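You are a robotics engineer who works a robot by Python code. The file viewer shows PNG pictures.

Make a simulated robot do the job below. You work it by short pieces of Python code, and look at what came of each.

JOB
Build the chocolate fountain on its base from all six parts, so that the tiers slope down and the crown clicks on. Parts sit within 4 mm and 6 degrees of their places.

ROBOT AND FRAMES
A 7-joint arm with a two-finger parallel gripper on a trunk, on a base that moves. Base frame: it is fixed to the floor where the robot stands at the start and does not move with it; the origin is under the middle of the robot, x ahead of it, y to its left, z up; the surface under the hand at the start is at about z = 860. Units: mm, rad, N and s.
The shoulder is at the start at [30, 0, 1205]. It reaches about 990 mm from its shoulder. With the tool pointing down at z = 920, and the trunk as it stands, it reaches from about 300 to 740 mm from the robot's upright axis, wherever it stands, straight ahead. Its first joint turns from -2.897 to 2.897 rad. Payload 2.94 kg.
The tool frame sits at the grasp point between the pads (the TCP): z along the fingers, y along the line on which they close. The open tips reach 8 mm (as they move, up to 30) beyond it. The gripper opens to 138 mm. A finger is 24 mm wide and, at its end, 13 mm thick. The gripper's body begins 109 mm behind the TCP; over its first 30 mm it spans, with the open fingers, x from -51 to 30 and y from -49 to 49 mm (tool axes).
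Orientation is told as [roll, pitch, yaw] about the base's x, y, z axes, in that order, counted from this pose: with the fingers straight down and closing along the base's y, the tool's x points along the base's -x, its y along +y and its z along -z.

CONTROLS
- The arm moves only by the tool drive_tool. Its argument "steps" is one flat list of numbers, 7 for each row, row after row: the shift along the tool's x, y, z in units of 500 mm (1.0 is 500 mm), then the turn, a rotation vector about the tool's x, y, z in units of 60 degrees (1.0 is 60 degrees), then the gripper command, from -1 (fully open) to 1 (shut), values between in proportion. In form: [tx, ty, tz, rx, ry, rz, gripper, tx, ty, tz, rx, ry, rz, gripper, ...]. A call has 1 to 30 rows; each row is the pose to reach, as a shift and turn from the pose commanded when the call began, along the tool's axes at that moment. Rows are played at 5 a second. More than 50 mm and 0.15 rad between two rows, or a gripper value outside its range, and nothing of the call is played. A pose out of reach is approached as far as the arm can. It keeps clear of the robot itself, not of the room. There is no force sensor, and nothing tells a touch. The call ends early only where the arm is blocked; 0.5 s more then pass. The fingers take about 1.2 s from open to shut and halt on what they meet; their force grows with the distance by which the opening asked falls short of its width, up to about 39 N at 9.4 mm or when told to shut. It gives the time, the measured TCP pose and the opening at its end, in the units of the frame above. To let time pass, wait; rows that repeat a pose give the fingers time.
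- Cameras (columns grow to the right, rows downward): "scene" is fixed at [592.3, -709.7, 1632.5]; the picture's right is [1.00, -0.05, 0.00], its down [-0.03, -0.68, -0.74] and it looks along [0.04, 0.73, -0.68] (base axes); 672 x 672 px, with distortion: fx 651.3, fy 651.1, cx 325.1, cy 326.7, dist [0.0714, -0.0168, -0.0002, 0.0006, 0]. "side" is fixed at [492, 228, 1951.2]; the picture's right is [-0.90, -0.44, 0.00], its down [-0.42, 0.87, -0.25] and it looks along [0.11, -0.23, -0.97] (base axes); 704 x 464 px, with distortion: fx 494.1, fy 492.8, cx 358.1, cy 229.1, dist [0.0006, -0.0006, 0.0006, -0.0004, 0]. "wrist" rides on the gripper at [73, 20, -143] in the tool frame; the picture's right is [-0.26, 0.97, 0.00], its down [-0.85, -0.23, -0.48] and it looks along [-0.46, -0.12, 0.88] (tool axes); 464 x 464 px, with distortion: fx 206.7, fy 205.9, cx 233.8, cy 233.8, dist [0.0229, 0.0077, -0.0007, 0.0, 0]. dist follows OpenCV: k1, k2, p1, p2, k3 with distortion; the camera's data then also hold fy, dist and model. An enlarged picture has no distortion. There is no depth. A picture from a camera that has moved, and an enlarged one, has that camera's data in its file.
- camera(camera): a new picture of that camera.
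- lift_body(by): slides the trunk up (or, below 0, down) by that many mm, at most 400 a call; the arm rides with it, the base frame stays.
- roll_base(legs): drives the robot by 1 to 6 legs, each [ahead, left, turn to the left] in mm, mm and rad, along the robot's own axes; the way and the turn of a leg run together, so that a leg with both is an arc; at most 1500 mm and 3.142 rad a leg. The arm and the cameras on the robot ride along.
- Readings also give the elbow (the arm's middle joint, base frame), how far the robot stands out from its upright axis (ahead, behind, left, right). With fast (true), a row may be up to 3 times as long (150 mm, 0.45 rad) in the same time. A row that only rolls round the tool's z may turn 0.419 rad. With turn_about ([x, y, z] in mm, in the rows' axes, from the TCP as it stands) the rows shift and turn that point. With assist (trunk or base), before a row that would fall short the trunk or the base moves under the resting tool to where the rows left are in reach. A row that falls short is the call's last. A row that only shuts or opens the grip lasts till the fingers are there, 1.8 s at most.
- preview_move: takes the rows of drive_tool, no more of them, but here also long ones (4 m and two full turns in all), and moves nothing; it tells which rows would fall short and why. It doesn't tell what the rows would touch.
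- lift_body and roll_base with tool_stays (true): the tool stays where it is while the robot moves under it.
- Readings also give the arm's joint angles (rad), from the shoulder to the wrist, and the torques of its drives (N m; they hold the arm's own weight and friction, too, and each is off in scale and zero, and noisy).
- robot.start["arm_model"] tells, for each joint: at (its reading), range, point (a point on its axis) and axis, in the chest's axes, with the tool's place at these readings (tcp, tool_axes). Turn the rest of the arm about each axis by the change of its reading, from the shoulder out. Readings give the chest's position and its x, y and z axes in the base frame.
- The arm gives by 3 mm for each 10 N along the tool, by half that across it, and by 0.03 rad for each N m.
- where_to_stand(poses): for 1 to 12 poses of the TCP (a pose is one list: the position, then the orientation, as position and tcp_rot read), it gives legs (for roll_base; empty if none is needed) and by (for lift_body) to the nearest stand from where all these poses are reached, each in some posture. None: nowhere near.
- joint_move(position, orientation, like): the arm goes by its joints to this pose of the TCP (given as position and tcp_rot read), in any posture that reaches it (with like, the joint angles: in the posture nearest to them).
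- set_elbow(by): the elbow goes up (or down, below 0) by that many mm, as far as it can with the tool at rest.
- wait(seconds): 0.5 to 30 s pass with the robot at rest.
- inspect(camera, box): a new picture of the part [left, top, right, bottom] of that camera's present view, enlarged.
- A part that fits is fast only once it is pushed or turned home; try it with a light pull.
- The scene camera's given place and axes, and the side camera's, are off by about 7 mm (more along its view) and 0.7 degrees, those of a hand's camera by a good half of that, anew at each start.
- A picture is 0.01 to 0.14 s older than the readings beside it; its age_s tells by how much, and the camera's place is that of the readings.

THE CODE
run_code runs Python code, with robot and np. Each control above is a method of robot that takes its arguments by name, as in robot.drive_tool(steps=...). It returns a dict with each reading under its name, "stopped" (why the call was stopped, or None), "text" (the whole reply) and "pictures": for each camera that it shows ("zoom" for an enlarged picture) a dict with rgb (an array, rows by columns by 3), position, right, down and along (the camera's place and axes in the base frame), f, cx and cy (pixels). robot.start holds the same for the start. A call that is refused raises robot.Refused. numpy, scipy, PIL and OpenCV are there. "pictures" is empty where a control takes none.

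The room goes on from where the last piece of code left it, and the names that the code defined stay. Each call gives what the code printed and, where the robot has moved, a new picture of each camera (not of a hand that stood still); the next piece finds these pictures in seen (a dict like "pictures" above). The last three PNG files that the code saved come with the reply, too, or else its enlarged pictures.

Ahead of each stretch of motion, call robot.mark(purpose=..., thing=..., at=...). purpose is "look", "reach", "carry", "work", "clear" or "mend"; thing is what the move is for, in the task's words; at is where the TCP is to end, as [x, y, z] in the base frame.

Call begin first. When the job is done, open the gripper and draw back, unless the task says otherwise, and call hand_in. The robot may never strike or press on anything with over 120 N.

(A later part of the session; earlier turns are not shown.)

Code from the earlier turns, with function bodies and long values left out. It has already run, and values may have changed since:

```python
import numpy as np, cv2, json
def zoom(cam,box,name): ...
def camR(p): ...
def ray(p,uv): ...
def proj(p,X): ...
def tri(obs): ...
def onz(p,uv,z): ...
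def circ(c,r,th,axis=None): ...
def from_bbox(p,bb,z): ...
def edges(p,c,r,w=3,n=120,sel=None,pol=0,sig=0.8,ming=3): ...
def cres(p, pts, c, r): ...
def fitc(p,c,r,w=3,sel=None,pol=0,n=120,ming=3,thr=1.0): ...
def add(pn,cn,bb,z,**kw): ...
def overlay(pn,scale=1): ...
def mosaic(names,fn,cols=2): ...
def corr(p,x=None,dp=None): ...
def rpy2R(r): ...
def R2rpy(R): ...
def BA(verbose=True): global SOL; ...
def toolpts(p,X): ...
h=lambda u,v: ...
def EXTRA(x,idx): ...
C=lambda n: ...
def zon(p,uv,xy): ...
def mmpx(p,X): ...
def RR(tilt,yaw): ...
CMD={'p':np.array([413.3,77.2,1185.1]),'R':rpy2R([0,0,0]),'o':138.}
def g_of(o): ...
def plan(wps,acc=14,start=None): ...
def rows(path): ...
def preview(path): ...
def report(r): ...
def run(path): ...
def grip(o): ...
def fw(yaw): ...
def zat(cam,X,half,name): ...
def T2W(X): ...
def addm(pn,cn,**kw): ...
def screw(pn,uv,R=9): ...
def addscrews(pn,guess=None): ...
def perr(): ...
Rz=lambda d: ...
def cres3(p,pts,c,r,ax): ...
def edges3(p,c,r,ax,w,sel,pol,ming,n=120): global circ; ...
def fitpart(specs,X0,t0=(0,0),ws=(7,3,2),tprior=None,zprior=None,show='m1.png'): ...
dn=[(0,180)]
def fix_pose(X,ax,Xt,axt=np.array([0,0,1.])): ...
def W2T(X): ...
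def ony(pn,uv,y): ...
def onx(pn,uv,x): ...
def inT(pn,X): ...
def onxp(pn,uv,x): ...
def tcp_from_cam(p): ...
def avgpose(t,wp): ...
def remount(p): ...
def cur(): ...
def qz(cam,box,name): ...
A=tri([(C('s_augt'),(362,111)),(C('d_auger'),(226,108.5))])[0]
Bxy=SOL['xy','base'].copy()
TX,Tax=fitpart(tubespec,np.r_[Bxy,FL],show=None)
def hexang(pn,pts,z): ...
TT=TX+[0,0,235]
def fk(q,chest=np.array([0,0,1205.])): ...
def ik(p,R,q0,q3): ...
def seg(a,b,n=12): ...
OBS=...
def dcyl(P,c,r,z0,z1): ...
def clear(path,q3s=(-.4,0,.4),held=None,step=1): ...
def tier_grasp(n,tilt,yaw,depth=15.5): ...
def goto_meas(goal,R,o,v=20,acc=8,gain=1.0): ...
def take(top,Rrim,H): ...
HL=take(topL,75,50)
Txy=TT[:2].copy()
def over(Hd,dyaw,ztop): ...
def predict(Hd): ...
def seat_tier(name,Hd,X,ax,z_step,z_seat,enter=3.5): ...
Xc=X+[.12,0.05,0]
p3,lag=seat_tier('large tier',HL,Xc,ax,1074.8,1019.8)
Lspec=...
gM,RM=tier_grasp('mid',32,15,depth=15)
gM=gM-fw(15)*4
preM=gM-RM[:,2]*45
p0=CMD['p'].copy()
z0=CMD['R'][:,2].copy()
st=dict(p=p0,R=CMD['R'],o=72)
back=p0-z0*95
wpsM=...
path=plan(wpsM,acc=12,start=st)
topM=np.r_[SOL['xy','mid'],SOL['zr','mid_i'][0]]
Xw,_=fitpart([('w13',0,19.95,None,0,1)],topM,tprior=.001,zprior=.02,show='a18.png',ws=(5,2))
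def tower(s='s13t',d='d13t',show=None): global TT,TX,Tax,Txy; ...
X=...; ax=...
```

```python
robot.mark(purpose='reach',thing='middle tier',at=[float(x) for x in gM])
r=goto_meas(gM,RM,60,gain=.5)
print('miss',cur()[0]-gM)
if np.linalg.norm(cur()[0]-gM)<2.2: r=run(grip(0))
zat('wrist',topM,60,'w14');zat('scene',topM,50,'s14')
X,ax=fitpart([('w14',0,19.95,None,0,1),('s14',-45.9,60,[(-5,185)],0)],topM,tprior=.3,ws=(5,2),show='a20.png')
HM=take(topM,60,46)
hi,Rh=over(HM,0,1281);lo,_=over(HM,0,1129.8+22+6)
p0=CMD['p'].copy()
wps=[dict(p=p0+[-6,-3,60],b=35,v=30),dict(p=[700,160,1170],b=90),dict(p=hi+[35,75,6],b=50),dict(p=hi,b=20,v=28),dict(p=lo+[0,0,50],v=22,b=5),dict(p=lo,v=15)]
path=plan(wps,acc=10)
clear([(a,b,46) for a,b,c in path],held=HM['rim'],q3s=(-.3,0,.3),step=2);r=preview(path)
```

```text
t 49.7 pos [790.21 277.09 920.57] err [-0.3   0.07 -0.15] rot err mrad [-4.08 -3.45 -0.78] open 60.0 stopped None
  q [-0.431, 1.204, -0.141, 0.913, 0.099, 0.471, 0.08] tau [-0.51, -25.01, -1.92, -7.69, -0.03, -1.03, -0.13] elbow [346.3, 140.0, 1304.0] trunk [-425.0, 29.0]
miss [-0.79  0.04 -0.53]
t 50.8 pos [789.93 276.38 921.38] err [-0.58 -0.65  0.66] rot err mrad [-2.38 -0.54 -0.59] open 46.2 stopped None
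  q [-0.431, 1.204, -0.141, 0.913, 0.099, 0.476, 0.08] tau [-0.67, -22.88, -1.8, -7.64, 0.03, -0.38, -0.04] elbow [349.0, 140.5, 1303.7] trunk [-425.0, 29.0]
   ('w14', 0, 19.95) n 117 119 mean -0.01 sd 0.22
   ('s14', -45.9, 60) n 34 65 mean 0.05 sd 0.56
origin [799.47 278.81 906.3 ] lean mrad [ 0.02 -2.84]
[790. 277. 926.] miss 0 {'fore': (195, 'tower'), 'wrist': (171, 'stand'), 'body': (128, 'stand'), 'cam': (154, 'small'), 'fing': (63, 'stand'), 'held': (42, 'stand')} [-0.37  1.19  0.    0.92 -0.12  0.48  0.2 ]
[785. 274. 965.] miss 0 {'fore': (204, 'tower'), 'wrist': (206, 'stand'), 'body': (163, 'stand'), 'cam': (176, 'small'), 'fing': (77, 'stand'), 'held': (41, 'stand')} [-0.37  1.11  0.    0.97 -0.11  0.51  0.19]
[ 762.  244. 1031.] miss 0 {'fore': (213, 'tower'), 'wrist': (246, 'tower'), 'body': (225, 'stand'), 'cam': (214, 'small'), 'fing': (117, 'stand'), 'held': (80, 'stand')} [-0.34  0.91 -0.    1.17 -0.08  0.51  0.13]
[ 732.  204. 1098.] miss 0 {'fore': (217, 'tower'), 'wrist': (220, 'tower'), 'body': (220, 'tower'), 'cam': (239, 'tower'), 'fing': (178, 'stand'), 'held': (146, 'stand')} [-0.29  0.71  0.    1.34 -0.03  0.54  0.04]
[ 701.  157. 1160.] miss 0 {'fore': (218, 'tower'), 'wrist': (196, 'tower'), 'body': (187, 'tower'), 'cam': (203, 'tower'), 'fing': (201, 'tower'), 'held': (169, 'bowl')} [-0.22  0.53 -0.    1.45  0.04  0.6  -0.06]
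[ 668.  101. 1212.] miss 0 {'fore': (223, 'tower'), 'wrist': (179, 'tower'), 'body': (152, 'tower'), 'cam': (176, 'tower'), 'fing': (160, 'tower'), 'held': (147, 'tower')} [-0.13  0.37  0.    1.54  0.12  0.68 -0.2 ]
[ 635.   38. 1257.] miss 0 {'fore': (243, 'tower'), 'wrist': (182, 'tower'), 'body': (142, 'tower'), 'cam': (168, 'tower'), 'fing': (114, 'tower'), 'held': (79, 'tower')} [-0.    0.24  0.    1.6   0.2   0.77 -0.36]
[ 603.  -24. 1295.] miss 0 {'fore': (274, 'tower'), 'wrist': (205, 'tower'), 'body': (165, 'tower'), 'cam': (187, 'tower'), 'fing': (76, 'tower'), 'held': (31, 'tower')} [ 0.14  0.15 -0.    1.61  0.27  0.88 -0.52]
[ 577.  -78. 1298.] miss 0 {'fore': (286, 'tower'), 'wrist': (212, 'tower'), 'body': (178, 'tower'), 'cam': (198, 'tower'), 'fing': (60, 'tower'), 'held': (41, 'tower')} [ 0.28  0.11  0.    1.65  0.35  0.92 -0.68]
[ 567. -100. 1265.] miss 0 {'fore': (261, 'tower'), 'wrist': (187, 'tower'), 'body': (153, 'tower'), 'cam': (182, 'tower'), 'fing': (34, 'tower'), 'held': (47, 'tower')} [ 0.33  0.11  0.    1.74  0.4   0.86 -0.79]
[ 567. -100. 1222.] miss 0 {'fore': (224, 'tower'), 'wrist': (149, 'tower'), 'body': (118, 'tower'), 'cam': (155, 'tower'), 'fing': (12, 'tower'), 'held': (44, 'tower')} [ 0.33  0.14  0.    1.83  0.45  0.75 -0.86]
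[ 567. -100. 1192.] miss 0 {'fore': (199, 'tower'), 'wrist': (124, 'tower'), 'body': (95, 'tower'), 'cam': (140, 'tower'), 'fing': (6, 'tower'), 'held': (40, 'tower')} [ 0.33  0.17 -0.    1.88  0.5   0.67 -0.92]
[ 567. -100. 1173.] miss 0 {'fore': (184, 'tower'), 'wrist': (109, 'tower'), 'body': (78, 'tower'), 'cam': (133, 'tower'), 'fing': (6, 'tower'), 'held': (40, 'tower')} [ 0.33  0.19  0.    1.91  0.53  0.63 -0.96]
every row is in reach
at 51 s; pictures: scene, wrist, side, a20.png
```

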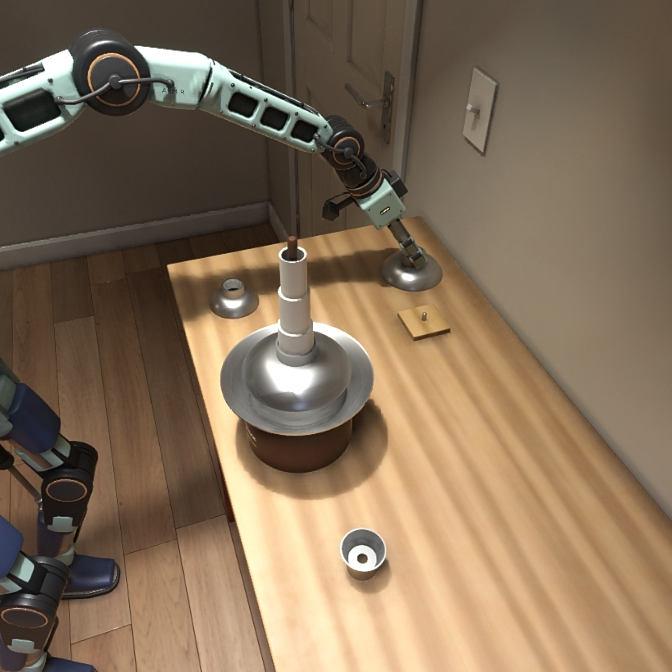

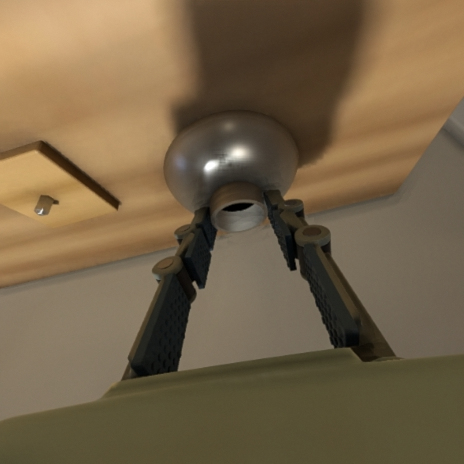

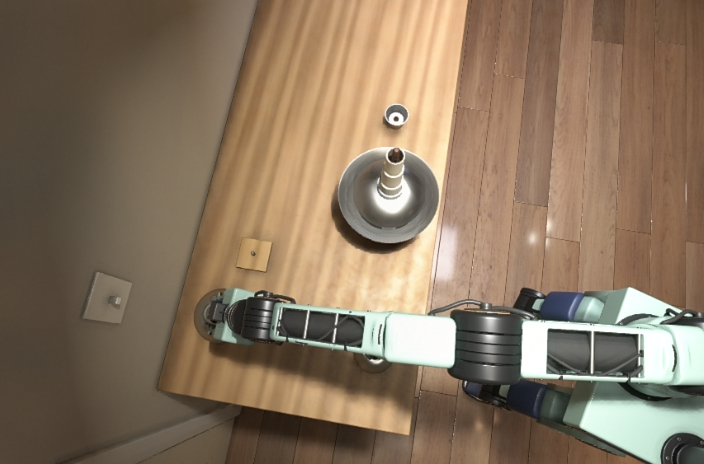

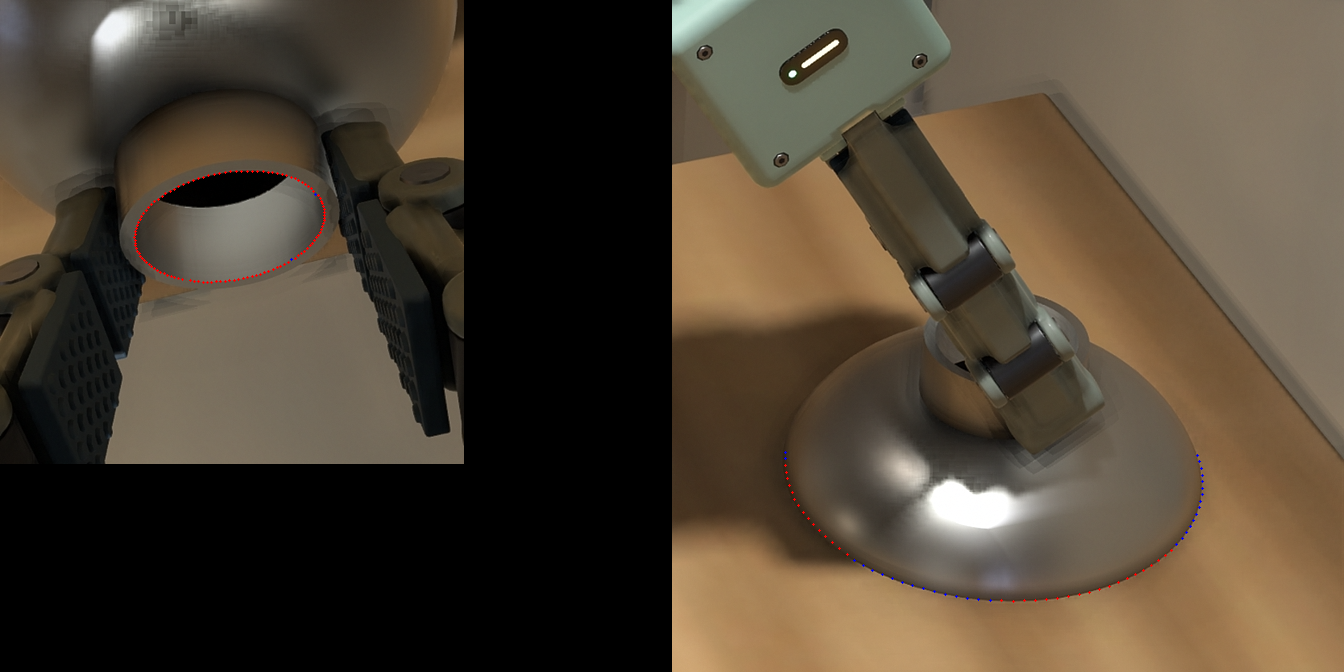

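```python
robot.mark(purpose='carry',thing='middle tier',at=[float(x) for x in lo])
r=run(path)
zat('scene',np.r_[Txy,1145],68,'s15');zat('side',np.r_[Txy,1140],42,'d15');zat('wrist',np.r_[Txy,1165],60,'w15');zat('side',np.r_[Txy,1165],25,'d15z')
Xp,axp=predict(HM);print('pred',Xp,axp[:2]*1e3)
TT2,_=fitpart([('s15',0,16,[(-60,200)],-1),('d15z',0,16,[(-30,200)],0)],TT,tprior=.001,zprior=.01,show=None,ws=(3,2))
Mspec=[('s15',-45.9,60,[(-5,185)],0),('d15',-45.9,60,[(20,235)],0),('d15z',0,19.95,[(130,215),(-40,20)],1),('s15',0,19.95,[(-40,30)],0),('s15',0,22.95,[(-50,30)],0)]
X,ax=fitpart(Mspec,Xp,axp[:2]*1e3,ws=(6,3,2),show='a21.png')
Xc,_=fitpart([('w15',0,22.95,[(150,380)],0),('w15',0,19.95,[(150,380)],0)],X,ax[:2]*1e3,tprior=.001,show='a22.png',ws=(5,2))
Xt,_=fitpart([('w15',0,16,None,-1)],TT,tprior=.001,show=None,ws=(6,2))
print('fixed: collar - tube',X-TT2,'wrist',Xc-Xt)
```

```text
t 56.2 pos [ 566.18 -100.61 1172.71] err [-0.46 -0.86 -0.47] rot err mrad [-0.36 -0.28  0.78] open 46.2 stopped None
  q [0.237, 0.188, -0.108, 1.916, 0.565, 0.637, -0.993] tau [-0.48, -14.02, -0.73, -8.59, 0.49, -0.47, -0.12] elbow [128.2, -27.1, 1551.0] trunk [-425.0, 29.0]
pred [ 575.61  -97.65 1157.33] [ 0.26 -2.02]
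   ('s15', 0, 16) n 67 84 mean -0.15 sd 0.18
   ('d15z', 0, 16) n 70 74 mean -0.12 sd 0.17
origin [ 576.02  -96.78 1184.78] lean mrad [-0. -0.]
   ('s15', -45.9, 60) n 64 65 mean 0.18 sd 0.25
   ('d15', -45.9, 60) n 62 69 mean 0.15 sd 0.23
   ('d15z', 0, 19.95) n 37 39 mean 0.05 sd 0.29
   ('s15', 0, 19.95) n 11 25 mean -0.03 sd 0.13
   ('s15', 0, 22.95) n 23 28 mean -0.30 sd 0.22
origin [ 574.7   -97.71 1157.8 ] lean mrad [-1.35 -5.29]
   ('w15', 0, 22.95) n 72 75 mean -0.27 sd 0.23
   ('w15', 0, 19.95) n 77 77 mean 0.23 sd 0.11
origin [ 575.24  -98.21 1157.91] lean mrad [-1.35 -5.29]
   ('w15', 0, 16) n 105 105 mean 0.01 sd 0.13
origin [ 576.79  -97.32 1184.87] lean mrad [ 0. -0.]
fixed: collar - tube [ -1.32  -0.93 -26.98] wrist [ -1.55  -0.89 -26.95]
at 56 s; pictures: scene, wrist, side, a21.png, a22.png
```

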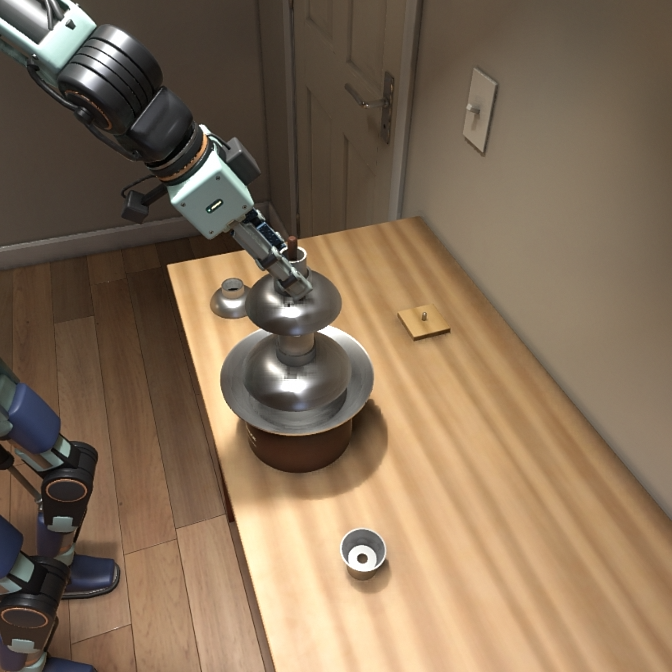

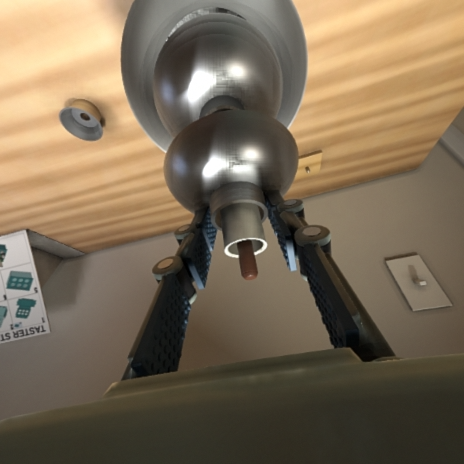

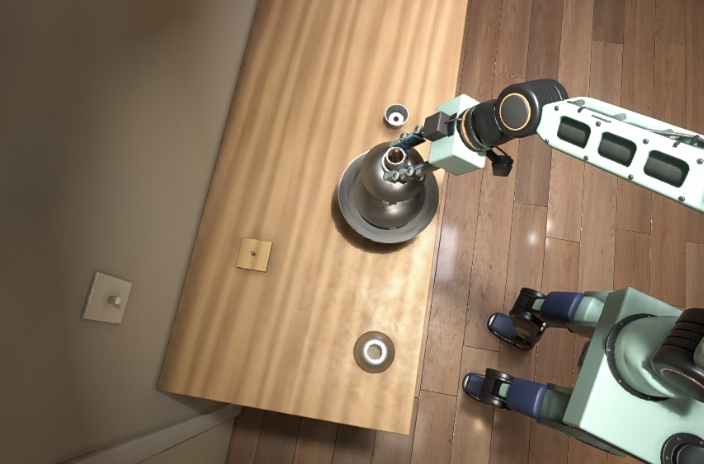

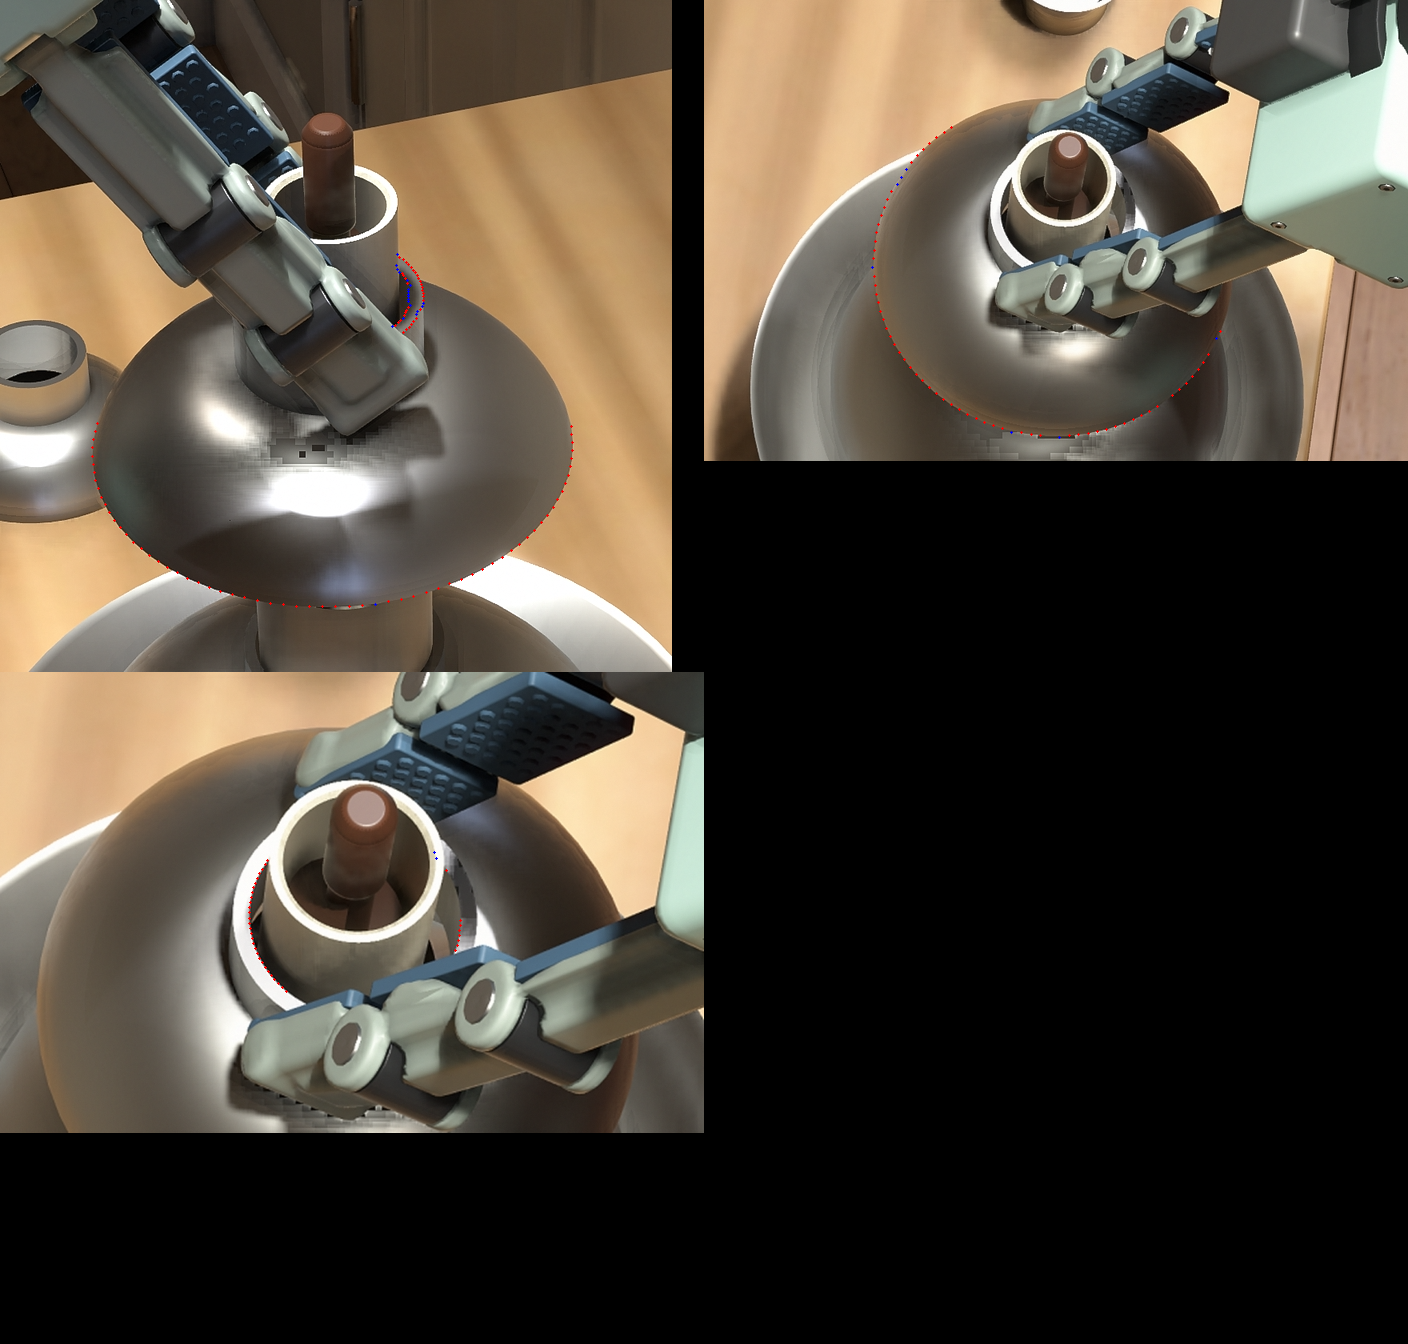

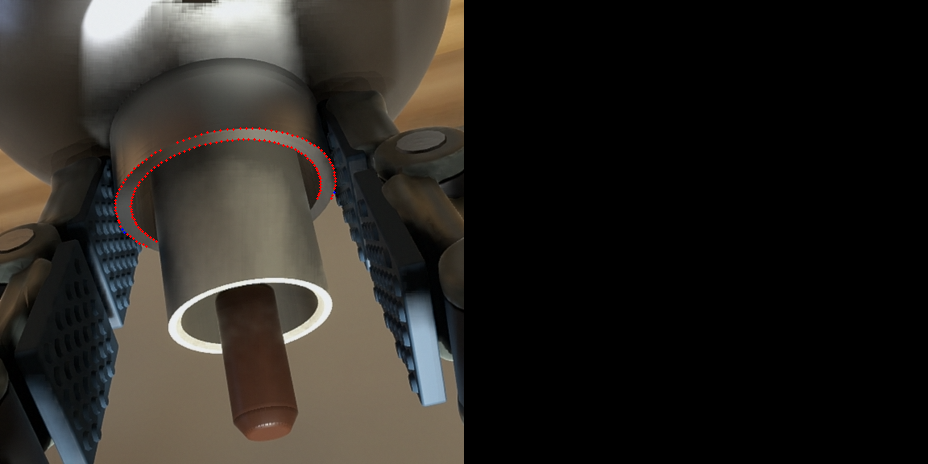

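```python
p3,lag=seat_tier('middle tier',HM,X+[-.05,0,0],ax,1130.8,1075.5,enter=4)
def mfit(z):
    zat('scene',np.r_[Txy,z-12],68,'s15');zat('side',np.r_[Txy,z-15],42,'d15');zat('side',np.r_[Txy,z+7],25,'d15z')
    return fitpart(Mspec,np.r_[Txy,z],(0,0),ws=(8,3,2),show='a23.png')
X,ax=mfit(1148)
if X[2]<1149.3:
    r=run(plan([dict(p=p3,v=14)],acc=6))
    X,ax=mfit(1096.8)
```

```text
t 57.5 pos [ 567.39  -98.99 1162.84] err [-0.7  -0.19 -0.37] rot err mrad [ 4.33 -2.38 -0.79] open 46.2 stopped None
  q [0.239, 0.202, -0.101, 1.929, 0.581, 0.613, -1.007] tau [-0.56, -13.34, -0.67, -8.71, 0.72, -0.39, -0.17] elbow [131.1, -25.2, 1548.6] trunk [-425.0, 29.0]
lag [-0.24  0.67  0.1 ]
   ('s15', -45.9, 60) n 64 65 mean 0.15 sd 0.24
   ('d15', -45.9, 60) n 63 72 mean 0.11 sd 0.28
   ('d15z', 0, 19.95) n 37 38 mean 0.10 sd 0.36
   ('s15', 0, 19.95) n 23 26 mean -0.05 sd 0.17
   ('s15', 0, 22.95) n 24 29 mean -0.28 sd 0.23
origin [ 576.13  -95.54 1148.42] lean mrad [-0.79 -4.74]
t 58.9 pos [ 568.74  -99.58 1111.72] err [ 0.65 -0.78 -0.18] rot err mrad [ 5.09 -3.64 -0.47] open 46.2 stopped None
  q [0.239, 0.278, -0.105, 1.993, 0.733, 0.504, -1.18] tau [-0.08, -12.12, -0.44, -7.08, 0.4, -0.42, -0.16] elbow [159.6, -37.2, 1542.6] trunk [-425.0, 29.0]
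   ('s15', -45.9, 60) n 62 63 mean 0.14 sd 0.24
   ('d15', -45.9, 60) n 71 71 mean 0.07 sd 0.29
   ('d15z', 0, 19.95) n 26 36 mean 0.04 sd 0.42
   ('s15', 0, 19.95) n 16 20 mean 0.07 sd 0.29
   ('s15', 0, 22.95) n 25 27 mean -0.21 sd 0.21
origin [ 576.75  -96.47 1097.01] lean mrad [-0.03 -4.41]
at 59 s; pictures: scene, wrist, side, a23.png
```

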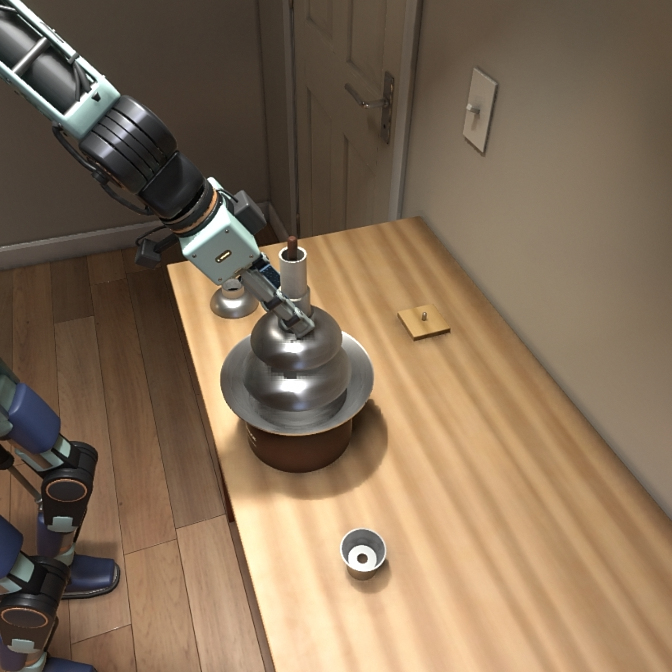

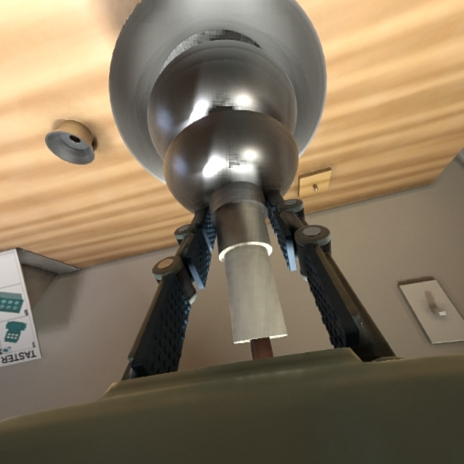

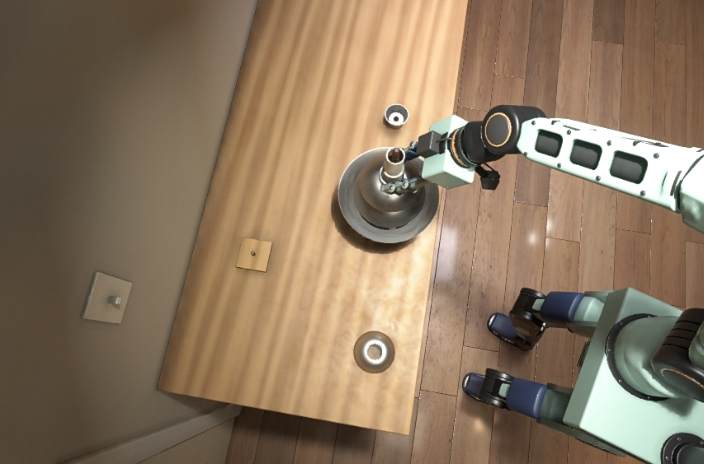

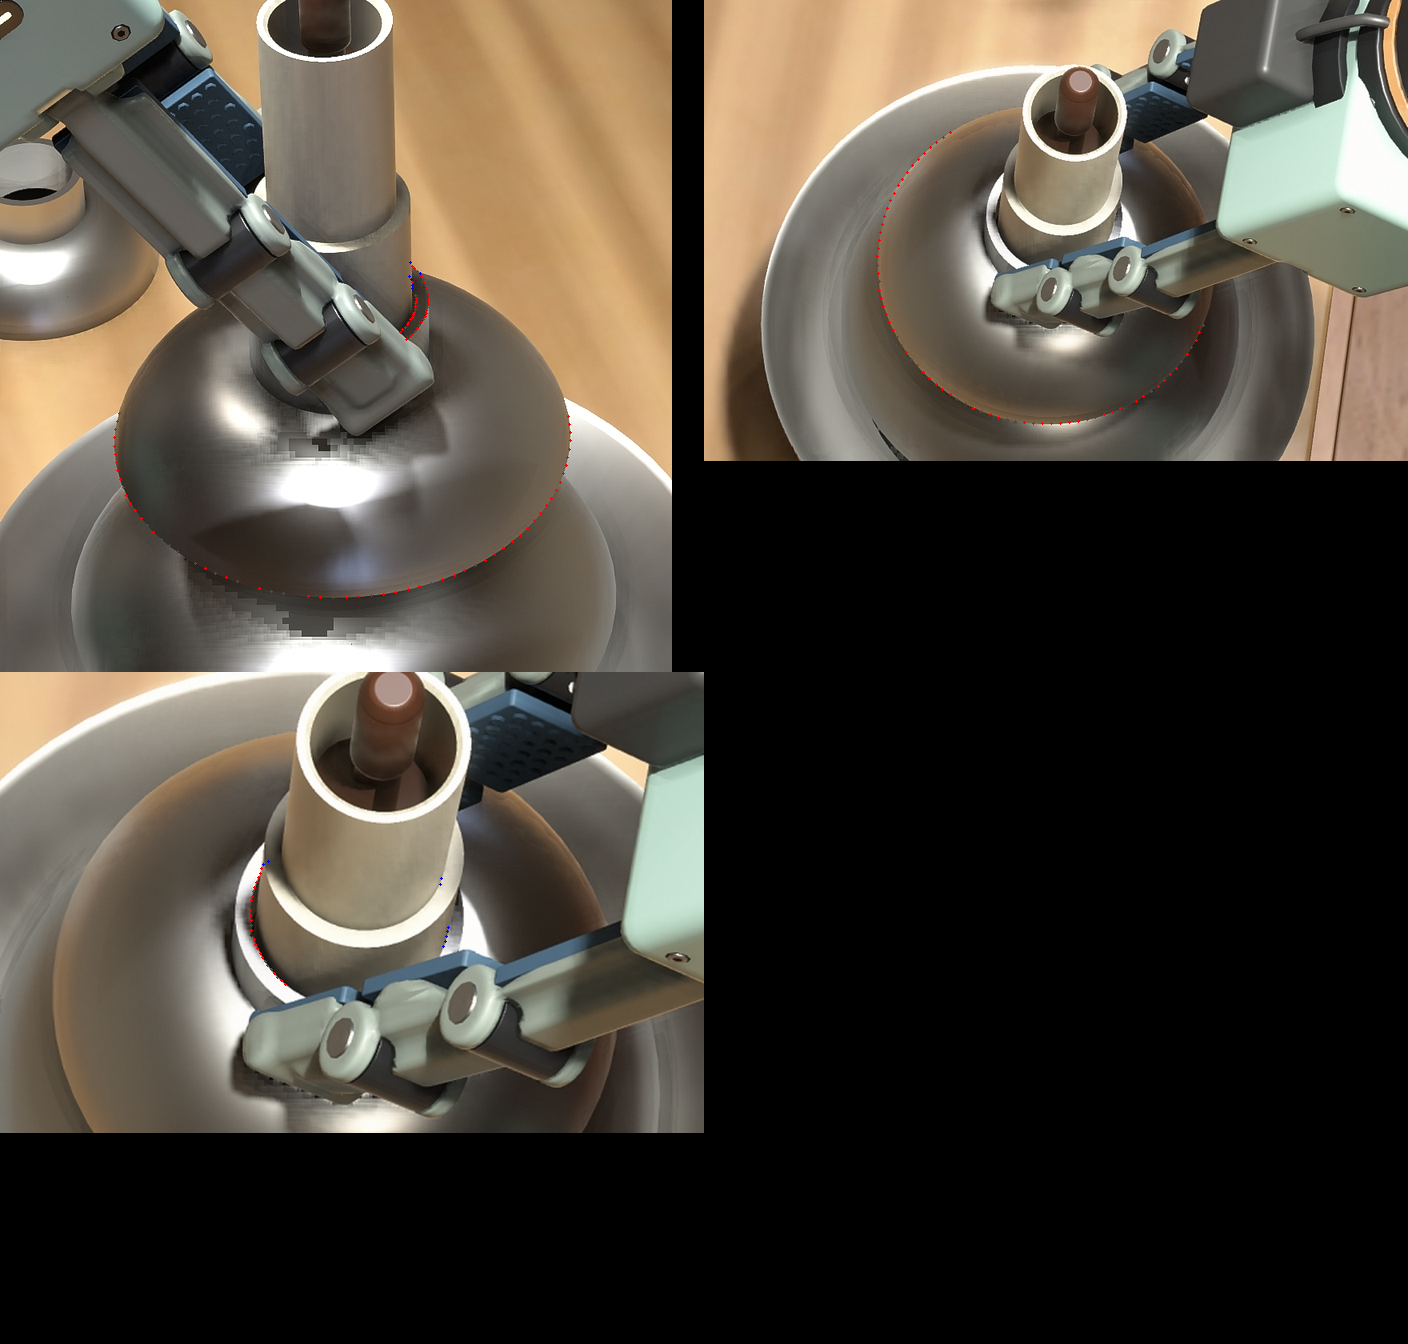

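```python
OBS['tower']+=[(Bxy,23,1075,1097),(Bxy,42,1051,1073),(Bxy,60,1051,1062)]
del OBS['small']
topS=np.r_[SOL['xy','small'],SOL['zr','small_i'][0]]
RS=RR(0,12);gS=topS+[0,0,28.6-14.5]
preS=gS+[0,0,42]
p0=CMD['p'].copy();z0=CMD['R'][:,2].copy()
st=dict(p=p0,R=CMD['R'],o=66)
back=p0-RR(48,15)[:,2]*95
wpsS=[dict(p=back,b=28,v=30),dict(p=[470,30,1140],R=RR(14,13),b=70),dict(p=preS+[0,0,55],R=RS,o=62,b=45),dict(p=preS,v=22)]
path=plan(wpsS,acc=12,start=st)
clear(path,q3s=(-.3,0,.3));r=preview(path+[(gS,RS,60)])
```

```text
[ 564. -100. 1116.] miss 0 {'fore': (143, 'tower'), 'wrist': (73, 'tower'), 'body': (31, 'tower'), 'cam': (118, 'tower'), 'fing': (9, 'tower')} [ 0.33  0.26 -0.    2.    0.67  0.49 -1.13]
[ 551. -103. 1128.] miss 0 {'fore': (161, 'tower'), 'wrist': (90, 'tower'), 'body': (48, 'tower'), 'cam': (133, 'tower'), 'fing': (13, 'tower')} [ 0.35  0.22  0.    2.02  0.65  0.52 -1.12]
[ 531. -109. 1147.] miss 0 {'fore': (189, 'tower'), 'wrist': (118, 'tower'), 'body': (77, 'tower'), 'cam': (158, 'tower'), 'fing': (22, 'tower')} [ 0.38  0.15 -0.    2.05  0.62  0.57 -1.11]
[ 508. -112. 1167.] miss 0 {'fore': (219, 'tower'), 'wrist': (148, 'tower'), 'body': (107, 'tower'), 'cam': (185, 'tower'), 'fing': (40, 'tower')} [ 0.41  0.07 -0.    2.08  0.58  0.62 -1.09]
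[ 492.  -79. 1166.] miss 0 {'fore': (220, 'tower'), 'wrist': (151, 'tower'), 'body': (106, 'tower'), 'cam': (195, 'tower'), 'fing': (36, 'tower')} [ 0.31  0.03  0.    2.1   0.41  0.64 -0.85]
[ 484.  -39. 1157.] miss 0 {'fore': (214, 'tower'), 'wrist': (149, 'tower'), 'body': (98, 'tower'), 'cam': (200, 'tower'), 'fing': (44, 'tower')} [ 0.18  0.03 -0.    2.1   0.25  0.67 -0.59]
[ 477.    1. 1145.] miss 0 {'fore': (211, 'tower'), 'wrist': (153, 'tower'), 'body': (104, 'tower'), 'cam': (210, 'tower'), 'fing': (66, 'tower')} [ 0.05  0.05 -0.    2.09  0.13  0.71 -0.37]
[ 471.   39. 1128.] miss 0 {'fore': (211, 'tower'), 'wrist': (161, 'tower'), 'body': (120, 'tower'), 'cam': (221, 'tower'), 'fing': (75, 'tower')} [-0.06  0.1   0.    2.06  0.06  0.74 -0.2 ]
[ 468.   75. 1107.] miss 0 {'fore': (212, 'tower'), 'wrist': (172, 'tower'), 'body': (138, 'tower'), 'cam': (235, 'tower'), 'fing': (95, 'tower')} [-0.16  0.17  0.    2.04  0.02  0.75 -0.07]
[ 467.  108. 1082.] miss 0 {'fore': (217, 'tower'), 'wrist': (185, 'tower'), 'body': (162, 'tower'), 'cam': (251, 'tower'), 'fing': (106, 'bowl')} [-0.25  0.25 -0.    2.01 -0.    0.76  0.03]
[ 465.  142. 1057.] miss 0 {'fore': (228, 'tower'), 'wrist': (204, 'tower'), 'body': (184, 'tower'), 'cam': (263, 'tower'), 'fing': (119, 'bowl')} [-0.32  0.33 -0.    1.96 -0.01  0.76  0.11]
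[ 464.  175. 1032.] miss 0 {'fore': (243, 'tower'), 'wrist': (227, 'tower'), 'body': (198, 'tower'), 'cam': (276, 'tower'), 'fing': (143, 'bowl')} [-0.39  0.42  0.    1.9  -0.01  0.78  0.18]
[ 463.  197. 1006.] miss 0 {'fore': (251, 'tower'), 'wrist': (233, 'tower'), 'body': (203, 'bowl'), 'cam': (276, 'bowl'), 'fing': (161, 'bowl')} [-0.43  0.5   0.    1.86 -0.    0.77  0.22]
[463. 202. 982.] miss 0 {'fore': (249, 'tower'), 'wrist': (227, 'tower'), 'body': (192, 'bowl'), 'cam': (267, 'bowl'), 'fing': (165, 'bowl')} [-0.44  0.56  0.    1.86 -0.    0.73  0.23]
[463. 202. 964.] miss 0 {'fore': (245, 'tower'), 'wrist': (217, 'bowl'), 'body': (183, 'bowl'), 'cam': (258, 'bowl'), 'fing': (164, 'bowl')} [-0.44  0.59 -0.    1.86 -0.    0.69  0.23]
[463. 202. 958.] miss 0 {'fore': (244, 'tower'), 'wrist': (214, 'bowl'), 'body': (181, 'bowl'), 'cam': (255, 'bowl'), 'fing': (163, 'bowl')} [-0.44  0.6   0.    1.86 -0.    0.67  0.23]
every row is in reach
at 59 s; pictures: scene, wrist, side
```

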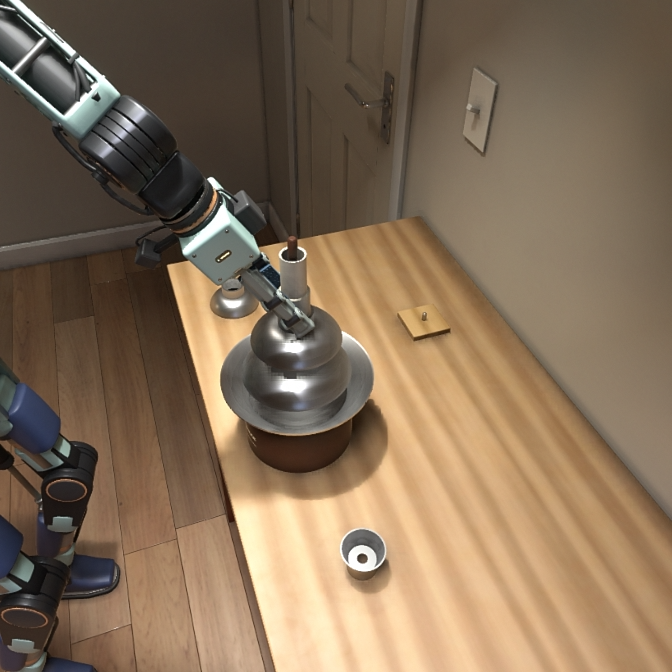

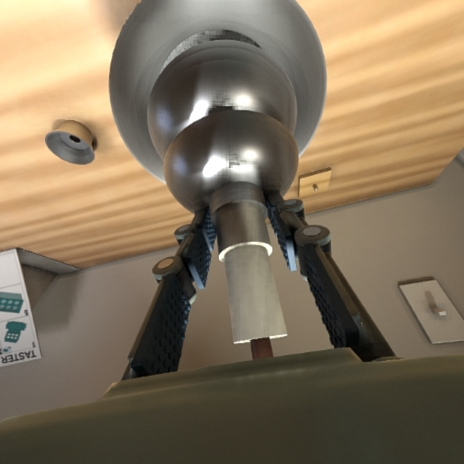

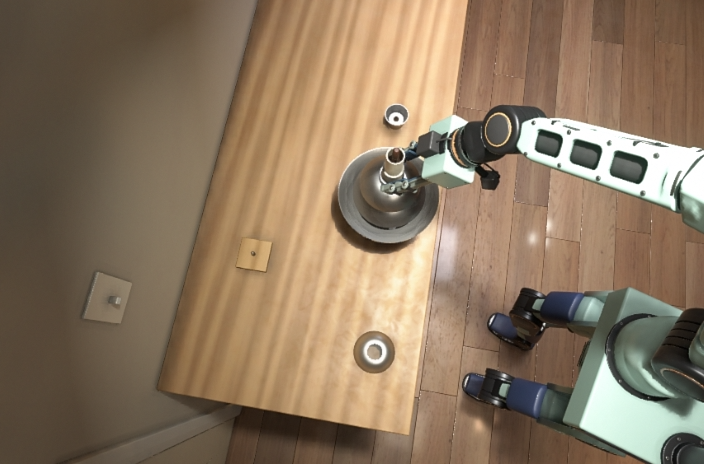

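```python
robot.mark(purpose='clear',thing='middle tier',at=[float(x) for x in back])
r=run(grip(66))
robot.mark(purpose='reach',thing='small tier',at=[float(x) for x in preS])
r=run(plan(wpsS,acc=12))
zat('wrist',topS,50,'w16')
Xw,_=fitpart([('w16',0,16.45,None,0,1)],topS,tprior=.001,zprior=.02,show='a24.png',ws=(6,2));print('wrist-fixed',Xw-topS)
zat('scene',np.r_[Txy,1150],55,'s13t');zat('side',np.r_[Txy,1130],28,'d13t')
def tower(s='s13t',d='d13t',show=None):
    global TX,Tax,Txy,TT
    TX,Tax=fitpart([(s,235,16,[(-60,240)],-1),(d,235,16,[(-30,200)],0),(s,180,19.5,dn,-1),(d,180,19.5,[(30,170)],0)],TX,(0,0),ws=(6,3,2),tprior=1,show=show)
    TT=TX+Tax*235;Txy=TT[:2].copy();print('tube top',TT)
tower()
zat('scene',np.r_[Txy,1085],68,'s15');zat('side',np.r_[Txy,1080],42,'d15')
X,ax=fitpart([('s15',-45.9,60,[(-5,185)],0),('d15',-45.9,60,[(0,235)],0),('s15',0,22.95,dn,0)],np.r_[Txy,1096.8],(0,0),ws=(6,3,2),show='a25.png')
```

```text
t 59.7 pos [ 568.44  -99.63 1111.26] err [ 0.35 -0.83 -0.64] rot err mrad [ 4.79 -3.59 -0.64] open 66.0 stopped None
  q [0.239, 0.278, -0.103, 1.995, 0.735, 0.503, -1.182] tau [-0.45, -14.17, -0.77, -7.68, 0.5, -0.31, -0.21] elbow [159.6, -37.2, 1542.6] trunk [-425.0, 29.0]
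t 63.3 pos [464.27 201.7  958.46] err [1.52 0.1  0.42] rot err mrad [ 3.69  1.26 -0.12] open 62.2 stopped None
  q [-0.356, 0.604, 0.096, 1.864, -0.084, 0.677, 0.291] tau [0.08, -17.31, -0.22, -5.44, 0.04, -0.06, -0.17] elbow [245.6, 82.8, 1482.4] trunk [-425.0, 29.0]
   ('w16', 0, 16.45) n 116 119 mean -0.01 sd 0.20
origin [463.76 201.72 901.95] lean mrad [-0.  0.]
wrist-fixed [1.01 0.13 0.  ]
   ('s13t', 235, 16) n 105 105 mean -0.11 sd 0.18
   ('d13t', 235, 16) n 78 78 mean -0.09 sd 0.18
   ('s13t', 180, 19.5) n 40 40 mean 0.04 sd 0.11
   ('d13t', 180, 19.5) n 46 46 mean 0.03 sd 0.13
origin [576.1  -96.79 949.77] lean mrad [-0.02  0.02]
tube top [ 576.1   -96.78 1184.77]
   ('s15', -45.9, 60) n 62 62 mean 0.21 sd 0.22
   ('d15', -45.9, 60) n 75 76 mean 0.13 sd 0.28
   ('s15', 0, 22.95) n 55 59 mean -0.14 sd 0.18
origin [ 576.73  -96.59 1097.01] lean mrad [-0.44 -5.7 ]
at 63 s; pictures: scene, wrist, side, a24.png, a25.png
```

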